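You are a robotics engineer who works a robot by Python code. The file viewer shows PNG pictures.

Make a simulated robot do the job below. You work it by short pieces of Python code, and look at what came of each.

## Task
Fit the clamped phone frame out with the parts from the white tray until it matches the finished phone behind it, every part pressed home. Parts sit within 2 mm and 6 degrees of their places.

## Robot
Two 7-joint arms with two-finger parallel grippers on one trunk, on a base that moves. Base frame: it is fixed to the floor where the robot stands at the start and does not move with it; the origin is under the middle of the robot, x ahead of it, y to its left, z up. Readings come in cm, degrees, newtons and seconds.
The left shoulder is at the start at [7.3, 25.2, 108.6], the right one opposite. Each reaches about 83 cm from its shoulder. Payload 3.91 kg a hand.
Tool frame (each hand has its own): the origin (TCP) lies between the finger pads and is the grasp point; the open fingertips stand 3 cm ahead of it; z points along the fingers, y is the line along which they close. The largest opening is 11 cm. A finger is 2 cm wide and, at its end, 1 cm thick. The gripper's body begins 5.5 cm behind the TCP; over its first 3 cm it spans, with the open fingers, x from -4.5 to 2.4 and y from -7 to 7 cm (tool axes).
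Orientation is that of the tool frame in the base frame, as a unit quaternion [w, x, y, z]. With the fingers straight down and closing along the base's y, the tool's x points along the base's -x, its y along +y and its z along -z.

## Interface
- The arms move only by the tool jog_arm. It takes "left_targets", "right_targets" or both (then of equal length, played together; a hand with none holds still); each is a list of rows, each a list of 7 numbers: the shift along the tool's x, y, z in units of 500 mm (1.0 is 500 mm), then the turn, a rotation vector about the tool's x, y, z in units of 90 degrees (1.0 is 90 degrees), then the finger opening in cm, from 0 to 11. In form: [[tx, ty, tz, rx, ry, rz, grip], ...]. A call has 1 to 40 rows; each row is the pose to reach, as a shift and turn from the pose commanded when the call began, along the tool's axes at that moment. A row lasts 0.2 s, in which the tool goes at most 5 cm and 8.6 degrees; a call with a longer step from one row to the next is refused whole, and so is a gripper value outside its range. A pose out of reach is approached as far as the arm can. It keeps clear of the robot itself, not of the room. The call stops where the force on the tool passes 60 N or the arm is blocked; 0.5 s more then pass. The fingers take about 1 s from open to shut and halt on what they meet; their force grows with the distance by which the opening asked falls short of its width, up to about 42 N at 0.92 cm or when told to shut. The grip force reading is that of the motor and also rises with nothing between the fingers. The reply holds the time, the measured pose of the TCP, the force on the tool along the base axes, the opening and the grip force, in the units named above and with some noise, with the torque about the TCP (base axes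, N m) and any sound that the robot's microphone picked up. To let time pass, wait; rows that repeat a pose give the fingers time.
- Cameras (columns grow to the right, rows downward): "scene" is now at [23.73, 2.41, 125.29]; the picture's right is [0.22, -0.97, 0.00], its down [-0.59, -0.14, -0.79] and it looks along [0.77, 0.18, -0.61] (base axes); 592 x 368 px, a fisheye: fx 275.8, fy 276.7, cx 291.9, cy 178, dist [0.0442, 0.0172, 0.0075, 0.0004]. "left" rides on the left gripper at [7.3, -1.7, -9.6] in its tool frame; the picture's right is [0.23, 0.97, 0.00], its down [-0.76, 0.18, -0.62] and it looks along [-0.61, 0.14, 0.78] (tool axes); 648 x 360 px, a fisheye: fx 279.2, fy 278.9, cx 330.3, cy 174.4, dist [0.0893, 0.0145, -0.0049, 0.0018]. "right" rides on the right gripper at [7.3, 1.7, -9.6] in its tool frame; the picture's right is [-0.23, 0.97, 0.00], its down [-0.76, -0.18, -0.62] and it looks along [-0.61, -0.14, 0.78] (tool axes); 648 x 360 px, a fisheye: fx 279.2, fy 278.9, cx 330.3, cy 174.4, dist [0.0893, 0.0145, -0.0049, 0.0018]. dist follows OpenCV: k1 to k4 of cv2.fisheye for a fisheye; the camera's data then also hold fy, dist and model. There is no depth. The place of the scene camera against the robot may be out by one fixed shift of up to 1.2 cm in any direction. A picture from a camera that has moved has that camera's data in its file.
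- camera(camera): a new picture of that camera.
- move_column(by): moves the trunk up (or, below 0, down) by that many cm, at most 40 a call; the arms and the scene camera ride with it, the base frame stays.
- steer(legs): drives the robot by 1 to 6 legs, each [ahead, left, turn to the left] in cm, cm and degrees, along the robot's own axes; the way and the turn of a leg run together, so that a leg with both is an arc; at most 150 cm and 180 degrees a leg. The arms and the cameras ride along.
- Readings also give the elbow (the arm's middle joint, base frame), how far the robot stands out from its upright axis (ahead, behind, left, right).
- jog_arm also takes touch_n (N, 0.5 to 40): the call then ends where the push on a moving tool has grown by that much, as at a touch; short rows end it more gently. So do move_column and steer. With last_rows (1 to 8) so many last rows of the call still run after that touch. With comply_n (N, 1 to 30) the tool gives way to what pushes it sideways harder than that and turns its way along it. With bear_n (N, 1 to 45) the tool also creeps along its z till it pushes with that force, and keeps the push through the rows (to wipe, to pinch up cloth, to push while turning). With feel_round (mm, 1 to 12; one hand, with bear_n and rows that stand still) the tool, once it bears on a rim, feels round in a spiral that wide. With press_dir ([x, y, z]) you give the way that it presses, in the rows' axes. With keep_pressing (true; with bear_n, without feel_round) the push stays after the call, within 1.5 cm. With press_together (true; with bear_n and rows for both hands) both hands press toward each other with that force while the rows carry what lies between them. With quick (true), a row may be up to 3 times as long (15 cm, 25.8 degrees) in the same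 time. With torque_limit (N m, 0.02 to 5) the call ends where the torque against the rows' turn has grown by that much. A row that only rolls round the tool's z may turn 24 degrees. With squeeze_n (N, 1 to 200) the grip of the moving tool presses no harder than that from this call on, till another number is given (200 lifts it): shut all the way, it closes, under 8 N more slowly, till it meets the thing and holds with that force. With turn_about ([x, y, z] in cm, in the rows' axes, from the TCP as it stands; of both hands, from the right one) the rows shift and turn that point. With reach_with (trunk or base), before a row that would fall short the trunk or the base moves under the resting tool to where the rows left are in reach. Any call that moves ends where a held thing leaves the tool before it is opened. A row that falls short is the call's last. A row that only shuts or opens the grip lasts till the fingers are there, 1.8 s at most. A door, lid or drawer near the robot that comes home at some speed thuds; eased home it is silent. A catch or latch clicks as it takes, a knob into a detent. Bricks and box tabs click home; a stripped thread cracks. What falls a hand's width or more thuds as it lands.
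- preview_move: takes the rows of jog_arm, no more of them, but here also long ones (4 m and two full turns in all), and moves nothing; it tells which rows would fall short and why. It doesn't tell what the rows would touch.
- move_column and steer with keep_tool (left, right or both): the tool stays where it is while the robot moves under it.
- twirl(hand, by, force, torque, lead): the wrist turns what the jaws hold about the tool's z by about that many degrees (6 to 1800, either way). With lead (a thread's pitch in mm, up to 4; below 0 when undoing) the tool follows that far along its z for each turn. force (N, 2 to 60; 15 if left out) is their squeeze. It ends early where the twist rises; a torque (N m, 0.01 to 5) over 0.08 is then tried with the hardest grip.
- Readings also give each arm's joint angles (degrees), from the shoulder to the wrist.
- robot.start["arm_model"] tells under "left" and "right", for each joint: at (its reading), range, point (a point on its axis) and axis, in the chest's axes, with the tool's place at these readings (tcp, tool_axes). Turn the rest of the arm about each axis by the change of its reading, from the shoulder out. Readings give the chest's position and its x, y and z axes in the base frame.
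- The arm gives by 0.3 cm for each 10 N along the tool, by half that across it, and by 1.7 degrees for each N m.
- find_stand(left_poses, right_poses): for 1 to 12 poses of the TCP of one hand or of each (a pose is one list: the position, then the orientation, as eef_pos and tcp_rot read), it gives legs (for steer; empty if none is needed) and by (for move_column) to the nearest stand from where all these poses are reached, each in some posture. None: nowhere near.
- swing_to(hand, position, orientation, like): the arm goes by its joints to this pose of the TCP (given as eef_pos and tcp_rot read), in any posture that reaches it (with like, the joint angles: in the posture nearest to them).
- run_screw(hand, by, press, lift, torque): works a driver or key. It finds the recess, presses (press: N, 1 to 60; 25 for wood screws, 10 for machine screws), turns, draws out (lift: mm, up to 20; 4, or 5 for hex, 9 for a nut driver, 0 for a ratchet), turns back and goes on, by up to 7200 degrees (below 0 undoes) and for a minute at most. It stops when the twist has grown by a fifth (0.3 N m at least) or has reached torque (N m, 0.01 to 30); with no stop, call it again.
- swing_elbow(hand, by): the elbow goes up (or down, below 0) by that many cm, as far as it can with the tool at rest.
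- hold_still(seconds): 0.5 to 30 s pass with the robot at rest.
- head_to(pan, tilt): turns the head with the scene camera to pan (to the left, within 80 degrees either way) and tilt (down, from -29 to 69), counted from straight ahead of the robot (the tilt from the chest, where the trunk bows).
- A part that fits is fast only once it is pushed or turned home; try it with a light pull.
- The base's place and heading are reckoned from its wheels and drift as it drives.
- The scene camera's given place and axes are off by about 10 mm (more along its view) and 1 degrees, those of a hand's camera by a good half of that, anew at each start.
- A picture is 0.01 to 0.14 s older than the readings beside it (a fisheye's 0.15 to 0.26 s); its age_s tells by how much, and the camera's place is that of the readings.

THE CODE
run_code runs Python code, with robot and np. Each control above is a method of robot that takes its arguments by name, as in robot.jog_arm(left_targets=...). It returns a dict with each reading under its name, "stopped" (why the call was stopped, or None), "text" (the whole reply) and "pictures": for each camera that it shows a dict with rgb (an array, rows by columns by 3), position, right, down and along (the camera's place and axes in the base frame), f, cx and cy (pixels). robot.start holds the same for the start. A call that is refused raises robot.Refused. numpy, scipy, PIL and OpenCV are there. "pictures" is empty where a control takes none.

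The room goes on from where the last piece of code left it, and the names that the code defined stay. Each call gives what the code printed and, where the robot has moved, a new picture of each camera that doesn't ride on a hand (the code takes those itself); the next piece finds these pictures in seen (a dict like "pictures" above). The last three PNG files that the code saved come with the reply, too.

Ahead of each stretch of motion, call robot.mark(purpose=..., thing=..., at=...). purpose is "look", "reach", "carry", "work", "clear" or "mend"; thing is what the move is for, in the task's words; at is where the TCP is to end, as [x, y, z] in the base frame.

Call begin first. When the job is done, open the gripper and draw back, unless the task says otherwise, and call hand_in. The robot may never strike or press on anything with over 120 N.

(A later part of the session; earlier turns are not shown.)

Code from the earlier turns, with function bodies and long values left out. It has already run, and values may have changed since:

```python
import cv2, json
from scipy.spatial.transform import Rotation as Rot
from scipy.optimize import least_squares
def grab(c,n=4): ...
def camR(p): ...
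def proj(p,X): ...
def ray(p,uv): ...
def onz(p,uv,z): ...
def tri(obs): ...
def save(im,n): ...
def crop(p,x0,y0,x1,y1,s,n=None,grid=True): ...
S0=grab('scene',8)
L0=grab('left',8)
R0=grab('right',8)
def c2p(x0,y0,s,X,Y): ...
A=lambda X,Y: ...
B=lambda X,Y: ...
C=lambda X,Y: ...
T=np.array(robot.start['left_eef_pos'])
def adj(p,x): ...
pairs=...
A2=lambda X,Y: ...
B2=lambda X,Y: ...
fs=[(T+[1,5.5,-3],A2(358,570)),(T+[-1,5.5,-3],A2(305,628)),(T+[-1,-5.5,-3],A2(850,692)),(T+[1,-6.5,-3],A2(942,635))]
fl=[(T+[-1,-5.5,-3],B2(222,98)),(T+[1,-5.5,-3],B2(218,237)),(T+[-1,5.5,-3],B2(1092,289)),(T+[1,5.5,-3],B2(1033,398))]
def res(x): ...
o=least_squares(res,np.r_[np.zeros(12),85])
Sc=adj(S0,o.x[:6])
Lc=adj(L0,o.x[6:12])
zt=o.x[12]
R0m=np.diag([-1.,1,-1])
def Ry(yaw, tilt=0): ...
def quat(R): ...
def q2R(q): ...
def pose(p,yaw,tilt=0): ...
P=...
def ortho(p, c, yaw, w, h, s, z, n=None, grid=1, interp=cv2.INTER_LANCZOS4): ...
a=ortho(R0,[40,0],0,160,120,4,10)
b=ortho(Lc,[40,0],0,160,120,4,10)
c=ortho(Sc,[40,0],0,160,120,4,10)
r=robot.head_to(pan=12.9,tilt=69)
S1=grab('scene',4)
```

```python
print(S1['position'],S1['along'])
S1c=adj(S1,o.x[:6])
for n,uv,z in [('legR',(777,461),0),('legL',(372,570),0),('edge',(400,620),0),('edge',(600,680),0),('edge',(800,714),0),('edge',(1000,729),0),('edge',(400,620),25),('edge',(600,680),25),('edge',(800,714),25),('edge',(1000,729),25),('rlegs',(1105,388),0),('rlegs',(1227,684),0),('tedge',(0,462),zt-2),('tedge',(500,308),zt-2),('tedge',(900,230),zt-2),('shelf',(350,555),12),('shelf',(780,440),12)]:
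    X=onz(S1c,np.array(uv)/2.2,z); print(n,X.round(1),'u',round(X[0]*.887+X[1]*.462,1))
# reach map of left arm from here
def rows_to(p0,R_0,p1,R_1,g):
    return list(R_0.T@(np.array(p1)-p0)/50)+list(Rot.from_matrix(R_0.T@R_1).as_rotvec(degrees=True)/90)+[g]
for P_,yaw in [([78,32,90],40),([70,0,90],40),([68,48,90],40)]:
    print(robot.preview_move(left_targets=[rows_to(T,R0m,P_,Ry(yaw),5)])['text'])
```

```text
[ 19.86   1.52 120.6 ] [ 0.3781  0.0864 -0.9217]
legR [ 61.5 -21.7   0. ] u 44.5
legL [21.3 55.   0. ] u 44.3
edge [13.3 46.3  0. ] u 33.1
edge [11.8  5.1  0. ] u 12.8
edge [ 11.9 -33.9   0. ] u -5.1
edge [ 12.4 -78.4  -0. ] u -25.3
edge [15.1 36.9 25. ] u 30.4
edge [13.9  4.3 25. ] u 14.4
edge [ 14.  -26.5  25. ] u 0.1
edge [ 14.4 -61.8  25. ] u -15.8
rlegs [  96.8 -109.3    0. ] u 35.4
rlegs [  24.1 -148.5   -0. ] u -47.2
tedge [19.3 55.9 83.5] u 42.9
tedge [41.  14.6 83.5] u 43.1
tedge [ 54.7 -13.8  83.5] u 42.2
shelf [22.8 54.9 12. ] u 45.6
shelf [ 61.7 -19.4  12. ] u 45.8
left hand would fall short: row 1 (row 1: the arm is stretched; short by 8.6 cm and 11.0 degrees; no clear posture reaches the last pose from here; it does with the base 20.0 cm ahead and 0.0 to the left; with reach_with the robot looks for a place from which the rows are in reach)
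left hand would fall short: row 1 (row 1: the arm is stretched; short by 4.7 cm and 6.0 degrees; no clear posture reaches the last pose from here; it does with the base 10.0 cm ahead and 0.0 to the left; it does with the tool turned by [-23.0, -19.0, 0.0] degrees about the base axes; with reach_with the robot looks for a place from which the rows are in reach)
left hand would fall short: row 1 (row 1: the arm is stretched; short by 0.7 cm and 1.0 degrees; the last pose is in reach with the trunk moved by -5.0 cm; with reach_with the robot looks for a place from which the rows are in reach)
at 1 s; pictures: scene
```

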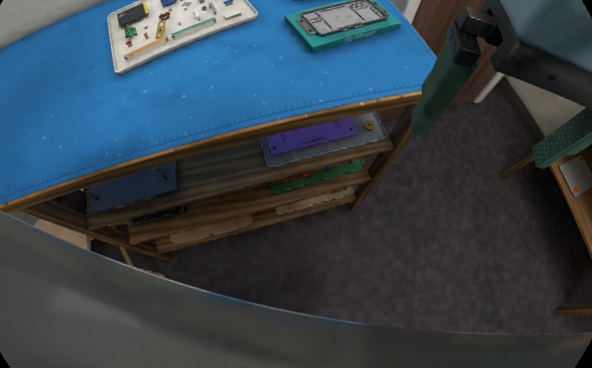

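```python
robot.mark(purpose='reach',thing='bench with the phone frame and tray',at=[69.0,26.0,107.3])
r=robot.steer(legs=[[28.2,-26.2,27.5]]);print(r['text'])
r=robot.head_to(pan=8,tilt=46)
S2=grab('scene',6);L1=grab('left',8);R1=grab('right',8)
crop(L1,0,0,648,360,2.2,'a.png',grid=False);crop(R1,0,0,648,360,2.2,'b.png',grid=False)
```

```text
t: 8.7
left_eef_pos: [67.99, 26.43, 107.17]
left_tcp_rot: [0.0, -0.227, 0.974, -0.001]
left_wrist_force: [-0.3, -0.5, -0.1]
left_moment: [0.06, -0.02, 0.0]
left_width: 11.01
left_grip_force: 0.0
left_joint angles: [128.9, 39.5, -71.0, 91.8, -82.3, 113.8, -124.9]
left_elbow: [42.28, 37.4, 113.6]
right_eef_pos: [67.05, -13.2, 105.84]
right_tcp_rot: [0.0, -0.227, 0.974, -0.001]
right_wrist_force: [-0.4, -1.5, -0.1]
right_moment: [0.02, 0.0, 0.01]
right_width: 10.99
right_grip_force: 0.0
right_joint angles: [121.6, 29.8, -57.8, 126.7, -68.4, 115.2, -77.9]
right_elbow: [81.85, -36.54, 110.74]
trunk travel left (down, up): [-35.0, 16.4]
robot x, y, heading: [30.99, -17.68, 26.3]
stands out: [58.0, 30.6, 51.8, 47.0]
chest position: [35.83, -14.86, 109.64]
chest axes: [[0.7714, 0.379, -0.5112], [-0.4409, 0.8975, 0.0], [0.4588, 0.2254, 0.8595]]
head pan, tilt: [12.9, 67.2]
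stops so far: 1
stopped in leg 1: the robot was blocked (the scanner: something stands in the base's way); the commanded pose is now the measured one
at 10 s; pictures: scene, a.png, b.png
```

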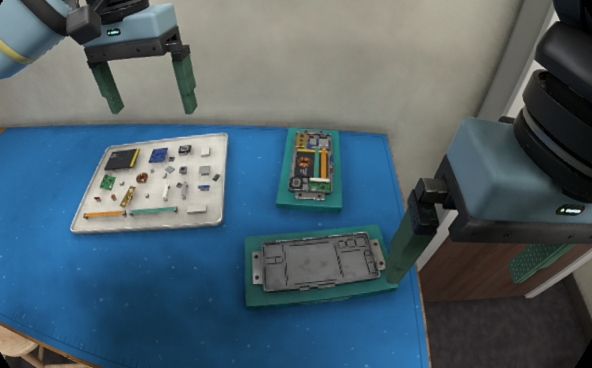

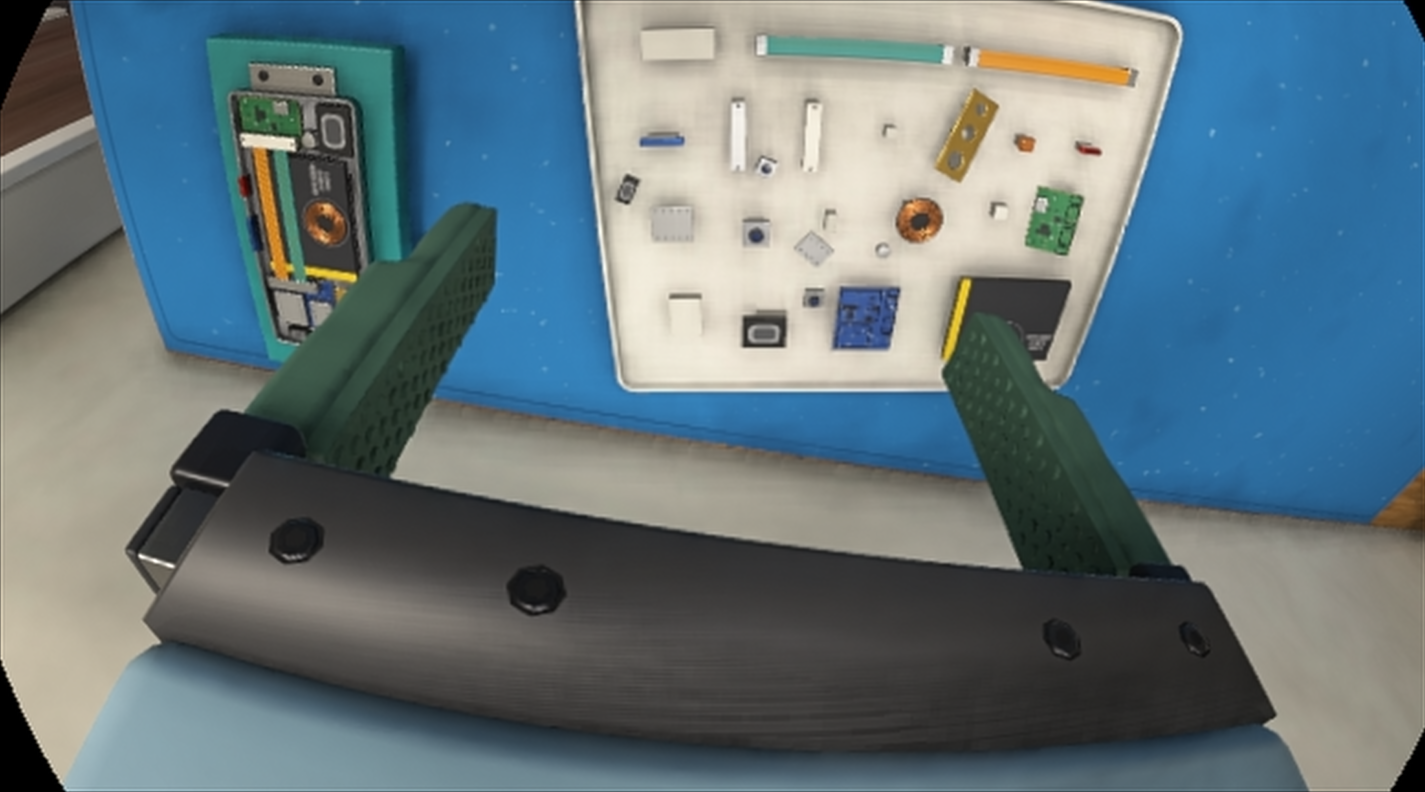

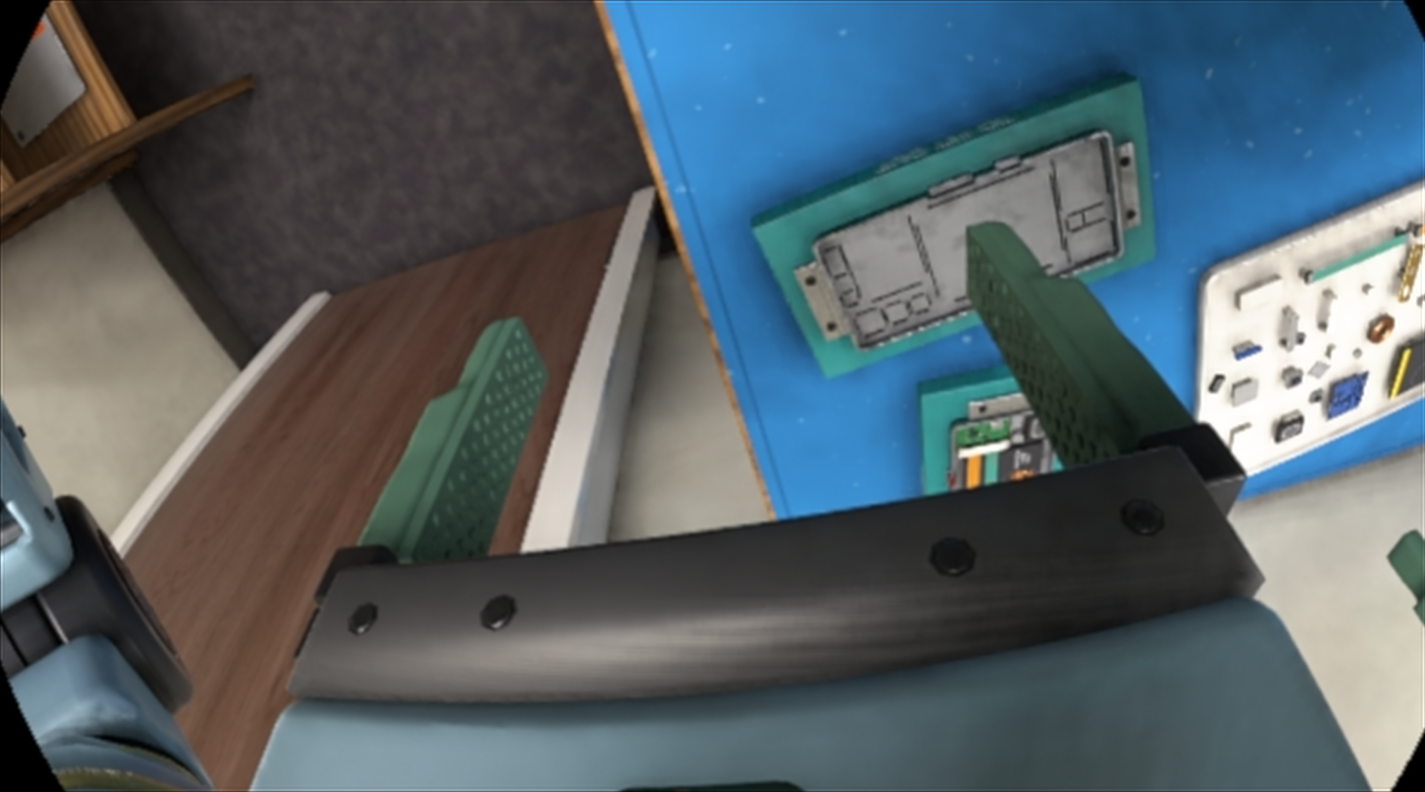

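```python
print(r['text'])
for nm,p,rr,h in [('L0',L0,robot.start,'left'),('L1',L1,r,'left'),('R0',R0,robot.start,'right'),('R1',R1,r,'right')]:
    Rt=q2R(rr[h+'_tcp_rot']);print(nm,p['position'],(Rt.T@(p['position']-rr[h+'_eef_pos'])).round(2),(Rt.T@camR(p)).T.round(4).tolist())
crop(L1,250,0,550,190,5,'a.png');crop(L1,80,10,200,175,7,'b.png');crop(S2,235,120,410,315,6,'c.png')
```

```text
t: 10.0
left_eef_pos: [67.99, 26.43, 107.17]
left_tcp_rot: [0.0, -0.227, 0.974, -0.001]
left_wrist_force: [-0.5, 0.0, 0.7]
left_moment: [-0.02, -0.01, 0.05]
left_width: 11.01
left_grip_force: 0.0
left_joint angles: [128.9, 39.5, -71.0, 91.8, -82.3, 113.8, -124.9]
left_elbow: [42.28, 37.4, 113.6]
right_eef_pos: [67.05, -13.2, 105.84]
right_tcp_rot: [0.0, -0.227, 0.974, -0.001]
right_wrist_force: [-0.2, 0.1, -0.1]
right_moment: [0.01, 0.0, 0.02]
right_width: 10.99
right_grip_force: 0.1
right_joint angles: [121.6, 29.8, -57.8, 126.7, -68.4, 115.2, -77.9]
right_elbow: [81.85, -36.54, 110.74]
trunk travel left (down, up): [-35.0, 16.4]
robot x, y, heading: [30.99, -17.68, 26.3]
stands out: [58.0, 30.6, 51.8, 47.0]
chest position: [35.83, -14.86, 109.64]
chest axes: [[0.7714, 0.379, -0.5112], [-0.4409, 0.8975, 0.0], [0.4588, 0.2254, 0.8595]]
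head pan, tilt: [8.0, 46.0]
stops so far: 1
L0 [ 45.48  21.24 116.81] [ 7.37 -1.63 -9.49] [[0.228, 0.9737, -0.0006], [-0.7615, 0.1779, -0.6233], [-0.6067, 0.1425, 0.782]]
L1 [ 62.32  21.72 116.85] [ 7.17 -1.74 -9.67] [[0.2265, 0.974, -0.0024], [-0.7611, 0.1755, -0.6244], [-0.6077, 0.1433, 0.7811]]
R0 [ 27.18 -10.38 115.34] [ 7.32  1.78 -9.79] [[-0.2271, 0.9739, 0.0006], [-0.7623, -0.1774, -0.6224], [-0.6061, -0.1418, 0.7827]]
R1 [ 59.74 -14.78 115.36] [ 7.26  1.8  -9.52] [[-0.2276, 0.9738, -0.0034], [-0.7603, -0.1799, -0.6242], [-0.6085, -0.1395, 0.7812]]
at 10 s; pictures: a.png, b.png, c.png
```

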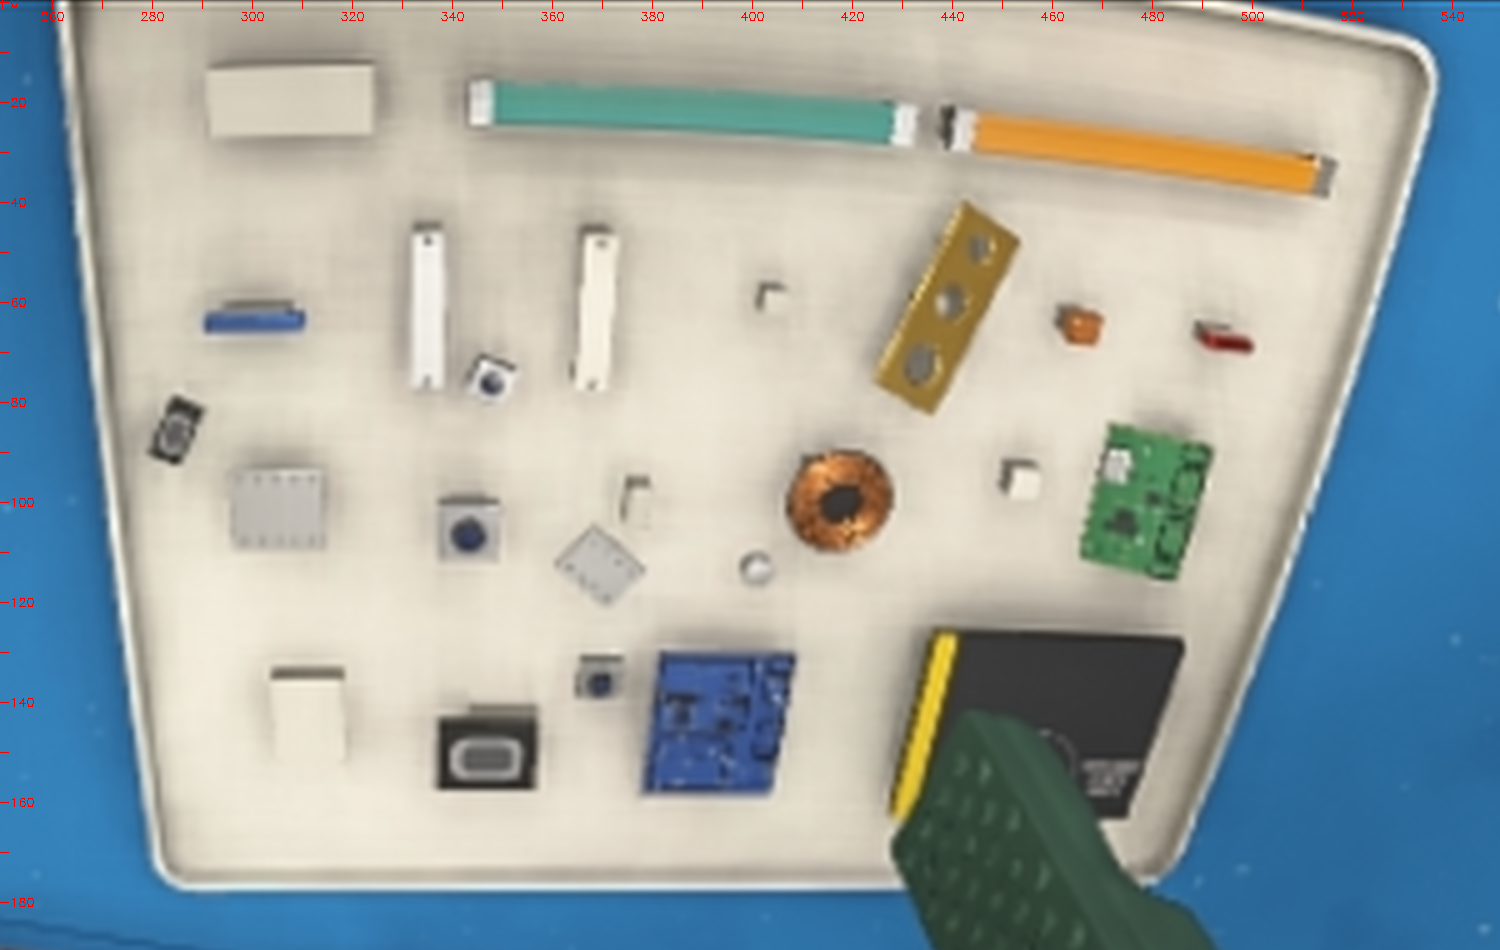

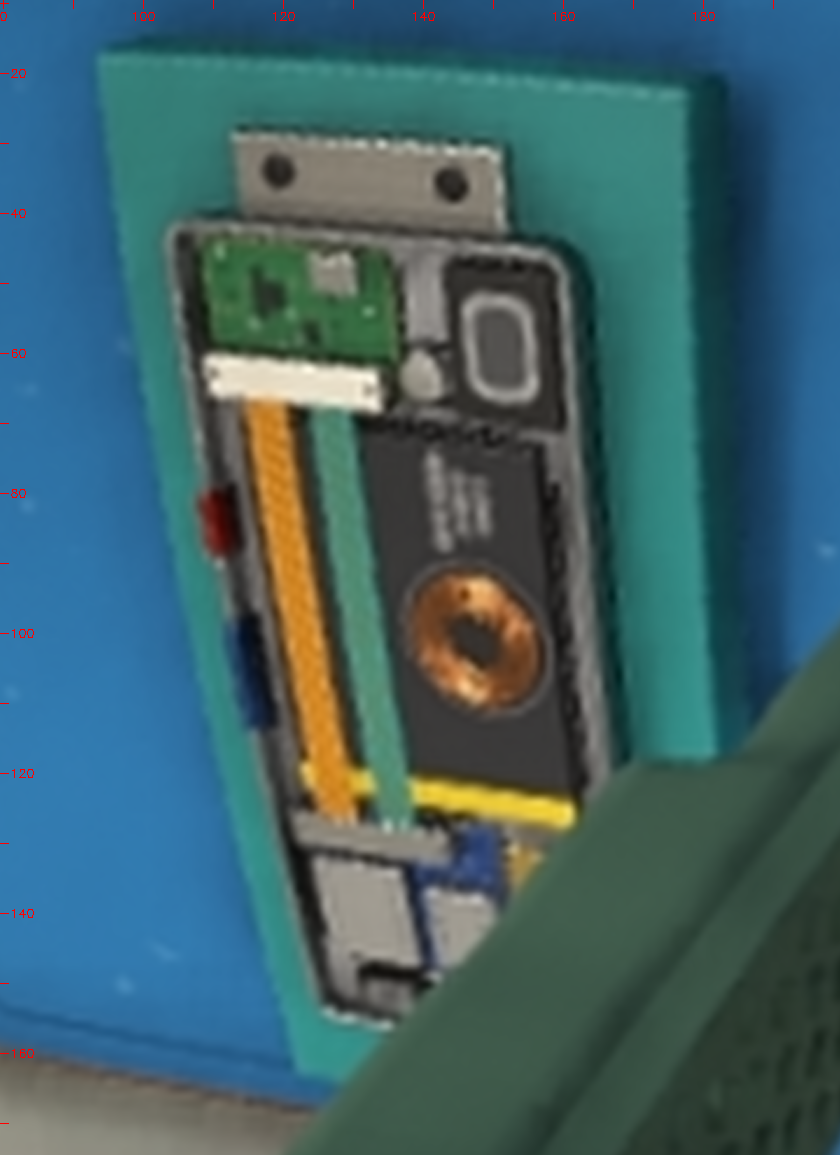

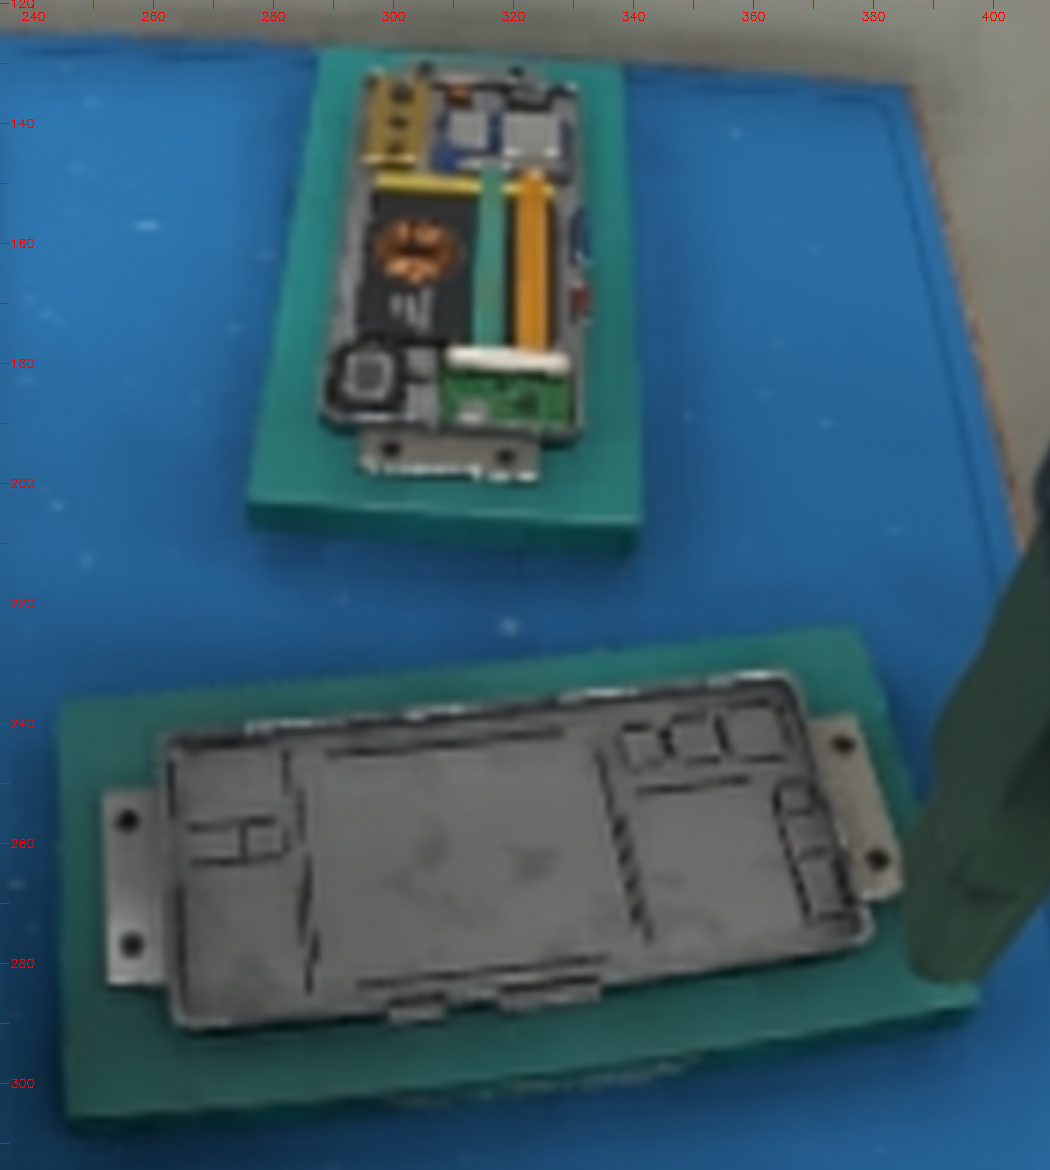

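```python
# nominal mounts (camera axes and place in the tool frame)
MNT={'left':(np.array([7.3,-1.7,-9.6]),R0m.T@camR(L0)),'right':(np.array([7.3,1.7,-9.6]),R0m.T@camR(R0))}
CAL={'left':np.r_[camR(L0).T@o.x[6:9],o.x[9:12]],'right':np.zeros(6),'scene':np.r_[camR(S0).T@o.x[:3],o.x[3:6]]}
def cal(p,x=None):
    x=CAL[p['name']] if x is None else x
    q=dict(p);R=camR(p);q['position']=p['position']+R@x[:3]
    q['right'],q['down'],q['along']=(R@Rot.from_rotvec(x[3:6]).as_matrix()).T;return q
def toolof(p):
    t,Rm=MNT[p['name']];R=camR(p)@Rm.T;return p['position']-R@t,R
def tool(h='left'):
    p=dict(robot.camera(camera=h)['pictures'][h]);p['name']=h;return toolof(p)
def yawof(R):
    return np.degrees(np.arctan2(-R[0,1],R[1,1]))
CMD={h:list(tool(h)) for h in('left','right')};GR={'left':11.,'right':11.}
for h in CMD: print(CMD[h][0],yawof(CMD[h][1]),CMD[h][1][:,2])
L1c=cal(L1);S2c=cal(S2)
for n,uv in [('refscrew1',c2p(80,10,7,279,172)),('refscrew2',c2p(80,10,7,452,185)),('refcorner',c2p(80,10,7,325,1015))]: print(n,onz(L1c,uv,87.5).round(1))
for n,uv in [('refscrew1',(506,456)),('refscrew2',(391,448)),('refs3',(424,70)),('refs4',(516,72)),('fs1',(127,820)),('fs2',(132,945)),('fs3',(843,744)),('fs4',(878,860)),('wall',(905,88))]: print(n,onz(S2c,c2p(235,120,6,*uv),87.5 if n!='wall' else 85.5).round(1))
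for n,uv in [('coil',(840,500)),('blue',(720,724)),('shield',(280,510)),('white',(292,100))]: print(n,onz(L1c,c2p(250,0,5,*uv),86.5).round(1))
def row(h,p,R,g):
    p0,R_0=CMD[h];return [float(v) for v in rows_to(p0,R_0,p,R,g)]
def prev(p,yaw,tilt=0,h='left'):
    print(p,yaw,robot.preview_move(**{h+'_targets':[row(h,p,Ry(yaw,tilt),GR[h])]})['text'])
prev([88,15,94],117);prev([85,13,94],117);prev([90,16,94],117)
```

```text
[ 68.12714583  26.46747112 107.25424181] 26.155029579360892 [ 4.16173584e-04  3.84746548e-04 -9.99999839e-01]
[ 67.05749309 -13.05763607 105.77731993] 26.208348143345138 [ 0.00179236  0.00246688 -0.99999535]
refscrew1 [80.4  6.  87.5]
refscrew2 [78.9  8.9 87.5]
refcorner [96.7 11.7 87.5]
refscrew1 [80.1  6.3 87.5]
refscrew2 [78.7  9.1 87.5]
refs3 [94.1 17.1 87.5]
refs4 [95.8 14.4 87.5]
fs1 [65.5  8.3 87.5]
fs2 [63.   6.3 87.5]
fs3 [76.5 -5.4 87.5]
fs4 [73.9 -7.4 87.5]
wall [106.1   2.6  85.5]
coil [66.3 37.7 86.5]
blue [72.5 40.1 86.5]
shield [75.  28.  86.5]
white [67.5 22.6 86.5]
[88, 15, 94] 117 every row is in reach
[85, 13, 94] 117 every row is in reach
[90, 16, 94] 117 every row is in reach
at 10 s; pictures: scene
```

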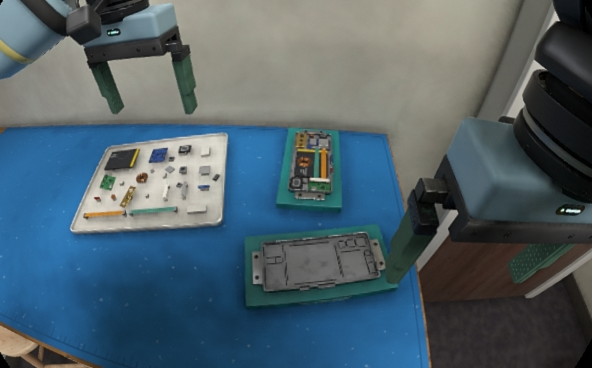

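```python
from scipy.spatial.transform import Slerp
from scipy.ndimage import gaussian_filter1d
LOG=[]
def plan(h,wps,vmax=4.2,wmax=7.8,blend=1.2,nmin=2):
    # wps: list of (pos, R or yaw, grip)
    P=[np.array(CMD[h][0],float)];Rs=[CMD[h][1]];G=[GR[h]]
    for p,R,g in wps:
        P.append(np.array(p,float));Rs.append(Rs[-1] if R is None else (Ry(R) if np.isscalar(R) else R));G.append(G[-1] if g is None else g)
    L=[max(np.linalg.norm(P[i+1]-P[i])/vmax,np.degrees(Rot.from_matrix(Rs[i].T@Rs[i+1]).magnitude())/wmax,abs(G[i+1]-G[i])/2.5,1e-3) for i in range(len(wps))]
    s=np.r_[0,np.cumsum(L)];tot=s[-1]
    n=int(max(nmin,np.ceil(tot+min(2.0,tot*1.5))))
    t=np.arange(1,n+1)/n; ta=min(0.5,2.0/n)
    f=np.where(t<ta,t**2/(2*ta),np.where(t>1-ta,1-ta-(1-t)**2/(2*ta),t-ta/2))/(1-ta)
    ss=np.clip(f*tot,0,tot)
    sl=Slerp(s,Rot.from_matrix(np.array(Rs)));P=np.array(P)
    out=[]
    for q in ss:
        w=min(blend*0.5,q,tot-q); qq=q+np.linspace(-w,w,9)
        out.append((np.array([np.interp(qq,s,P[:,k]).mean() for k in range(3)]),sl(q).as_matrix(),float(np.interp(q,s,G))))
    return out
def run(h,path,show=True,**kw):
    rows=[row(h,*w) for w in path]
    r=robot.jog_arm(**{h+'_targets':rows},**kw)
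    CMD[h]=[np.array(path[-1][0],float),path[-1][1]];GR[h]=path[-1][2]
    tp,tR=tool(h)
    LOG.append((h,CMD[h][0].copy(),CMD[h][1].copy(),tp,tR,r))
    if show or r['stopped']:
        print(f"t={r['t']} cmd",CMD[h][0].round(2),round(yawof(CMD[h][1]),1),'cam',tp.round(2),round(yawof(tR),2),np.degrees(tR[:2,2]).round(2),'meas',r[h+'_eef_pos'],'F',r[h+'_wrist_force'],'w',r[h+'_width'],r[h+'_grip_force'])
        extra=[l for l in r['text'].split('\n') if not l.startswith(('t:','left_','right_','trunk travel','robot x','stands out','chest ','head pan','stops so far'))]
        if extra: print('   ',extra)
    return r
def go(h,wps,vmax=4.2,wmax=7.8,blend=1.2,nmin=2,**kw): return run(h,plan(h,wps,vmax,wmax,blend,nmin),**kw)
V={}
def look(n,h='left',k=8):
    p=grab(h,k);p['cmd']=(CMD[h][0].copy(),CMD[h][1].copy());p['width']=LOG[-1][5][h+'_width'] if LOG else 11;V[n]=p;return p
CMD['left']=[CMD['left'][0],CMD['left'][1]]
robot.mark(purpose='look',thing='finished phone',at=[88.1,14.9,95])
r=go('left',[([88.1,14.9,95],117,11)]);print(r['left_joint angles'],r['left_elbow'],r['chest position'])
p=look('ref1');crop(p,0,0,648,360,2.4,'a.png',grid=False)
```

```text
t=13.1 cmd [88.1 14.9 95. ] 117.0 cam [87.93 14.91 94.98] 117.31 [-0.16 -0.14] meas [87.94, 14.98, 94.81] F [-1.2, 0.7, -0.2] w 11.01 0.1
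    ["left joints allow a turn about the tool's z of: [120.0, -220.0]"]
[127.6, -1.2, -92.4, 39.4, -83.8, 93.5, -48.1] [57.51, 19.43, 111.59] [35.86, -14.94, 109.03]
at 13 s; pictures: scene, a.png
```

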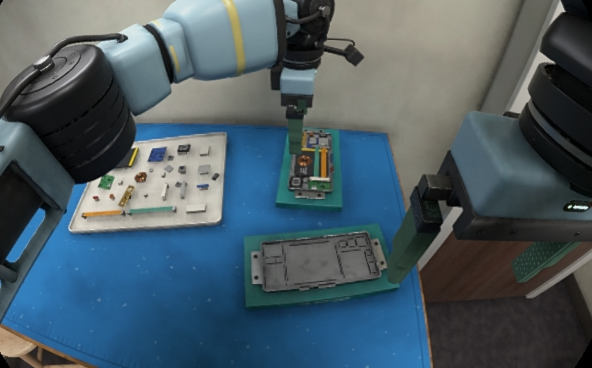

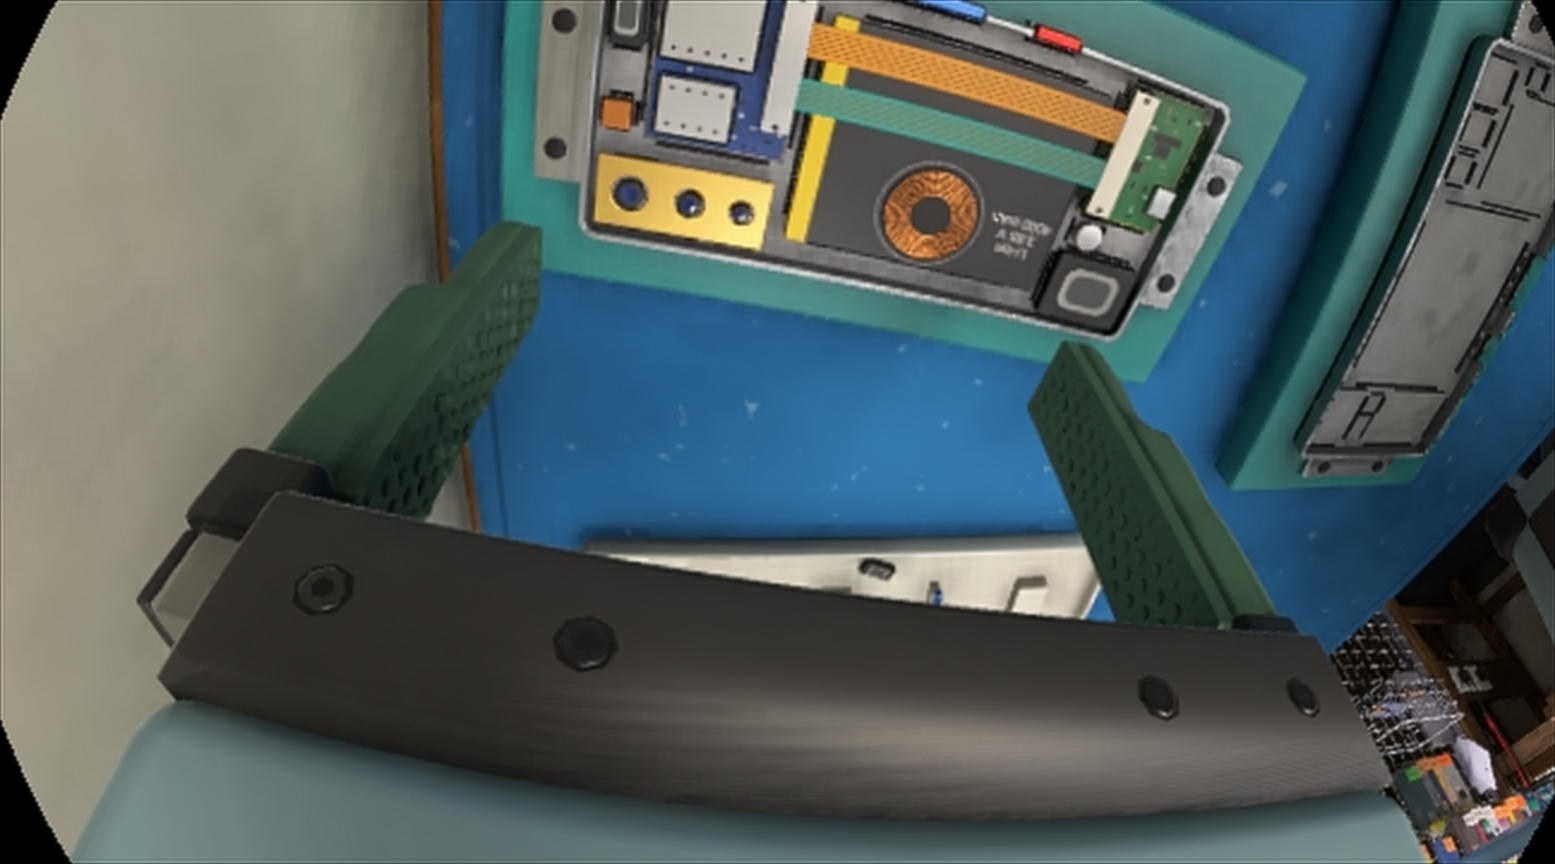

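```python
crop(p,205,0,375,125,9,'a.png');crop(p,360,0,530,155,8,'b.png')
pc=cal(p)
print(tri([(pc,np.array([1216,186])/2.4-0.3),(L1c,c2p(80,10,7,279,172))]),tri([(pc,np.array([1166,283])/2.4-0.3),(L1c,c2p(80,10,7,452,185))]),tri([(pc,np.array([930,214])/2.4-0.3),(L1c,c2p(80,10,7,476,642))]))
```

```text
(array([80.46080914,  5.97768363, 87.3440134 ]), [array([ 0.8, -0.3]), array([0.4, 0.3])]) (array([78.95774053,  8.82040672, 87.34912478]), [array([ 0.1, -0. ]), array([0.1, 0.1])]) (array([85.9555775 , 12.26426337, 87.82966802]), [array([ 0.5, -0.2]), array([0.2, 0.2])])
at 13 s; pictures: a.png, b.png
```

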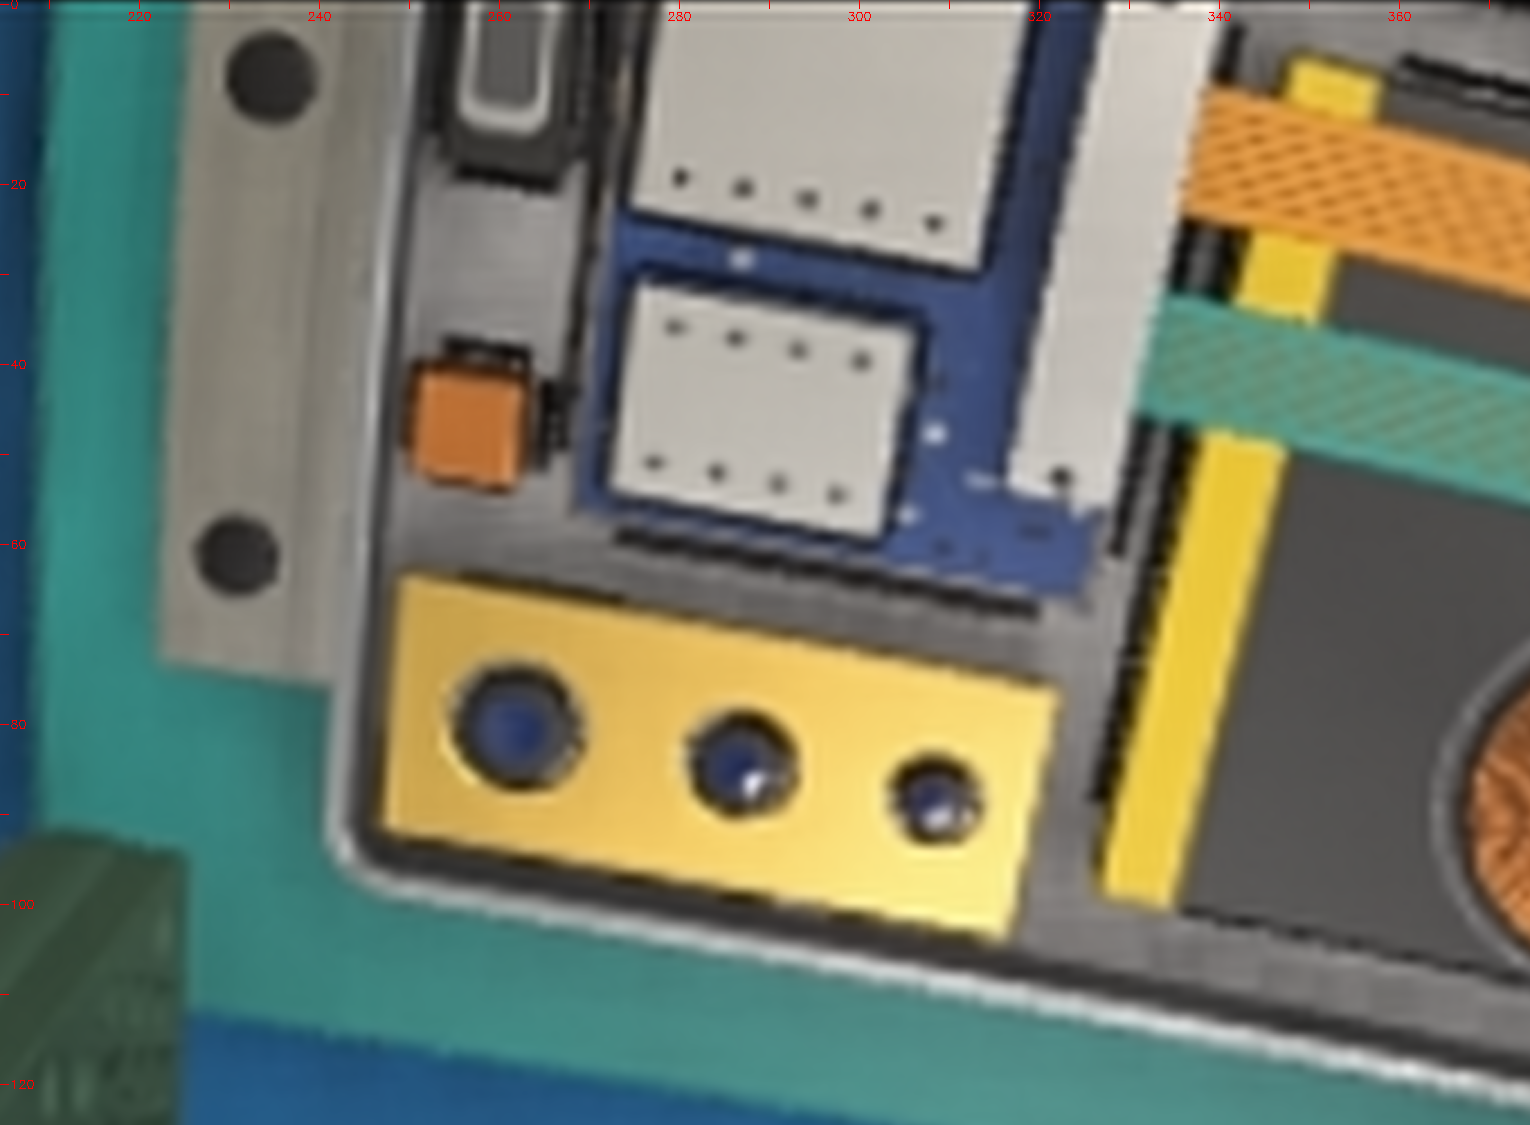

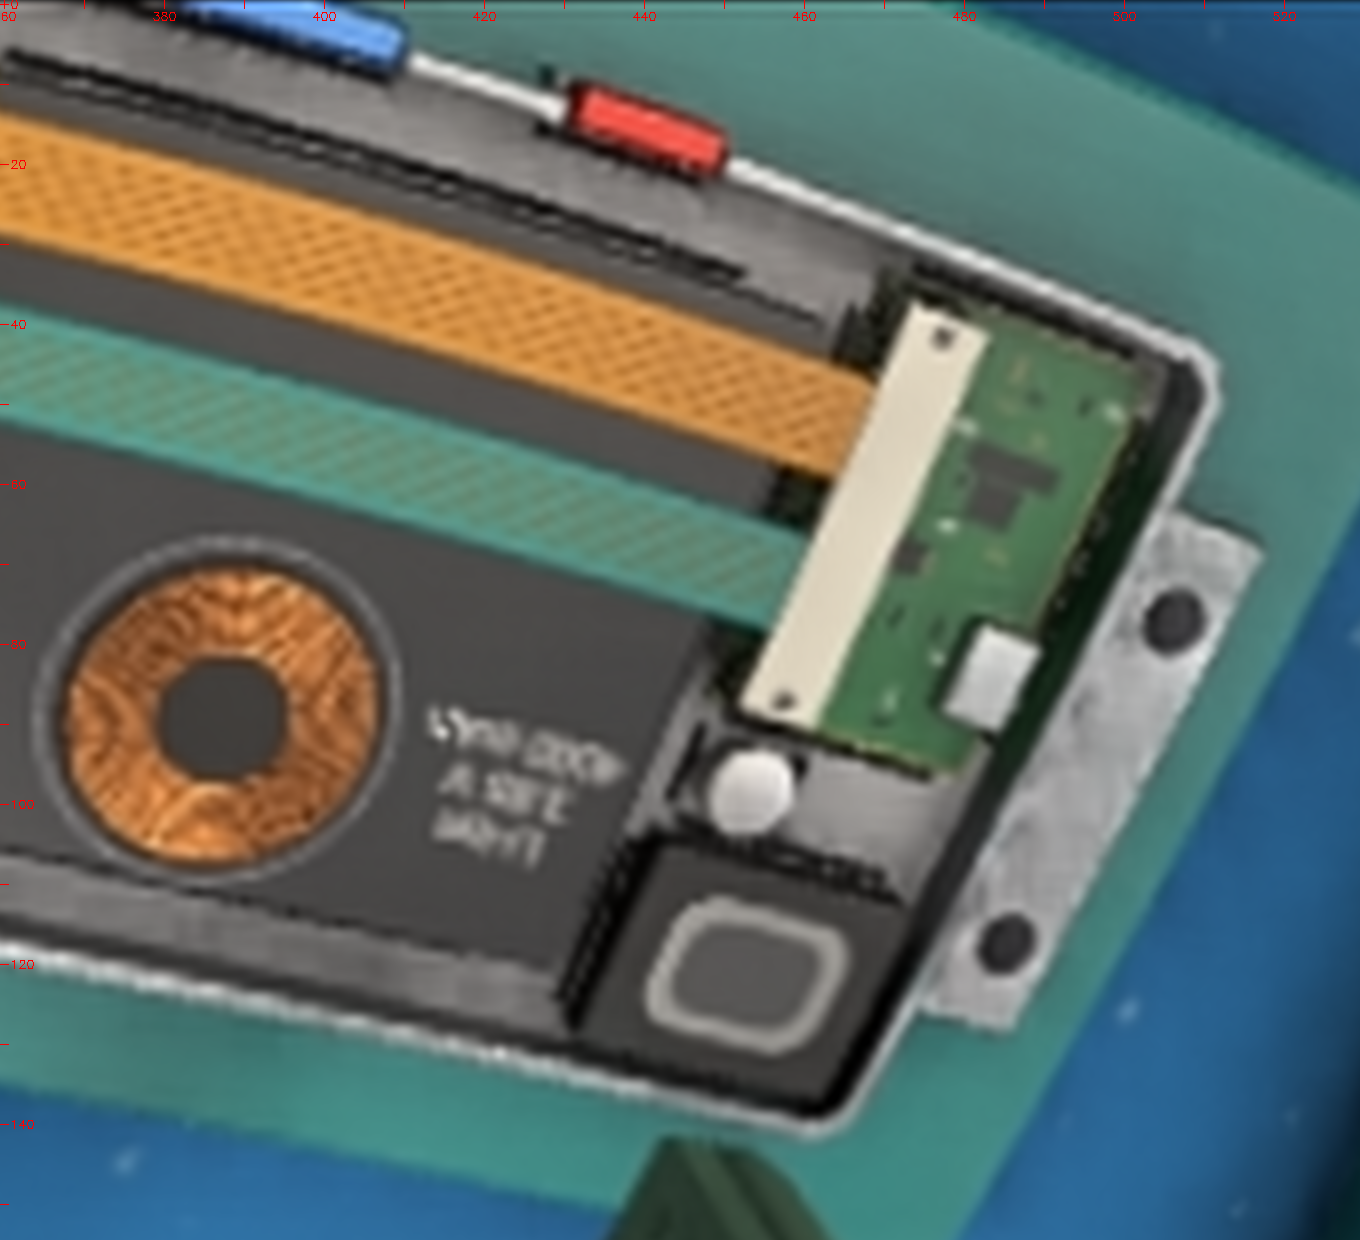

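```python
robot.mark(purpose='look',thing='finished phone',at=[88.4,10.9,92.8])
r=go('left',[([88.4,10.9,92.8],117,11)])
p=look('ref2');crop(p,0,0,648,360,2.4,'c.png',grid=False)
crop(p,180,0,380,190,7,'a.png');crop(p,360,10,560,210,7,'b.png')
```

```text
t=14.0 cmd [88.4 10.9 92.8] 117.0 cam [88.18 10.83 92.85] 117.24 [-0.    0.01] meas [88.02, 10.93, 92.95] F [0.2, 0.5, 0.3] w 11.01 0.1
    ["left joints allow a turn about the tool's z of: [120.0, -210.0]"]
at 14 s; pictures: scene, c.png, a.png, b.png
```

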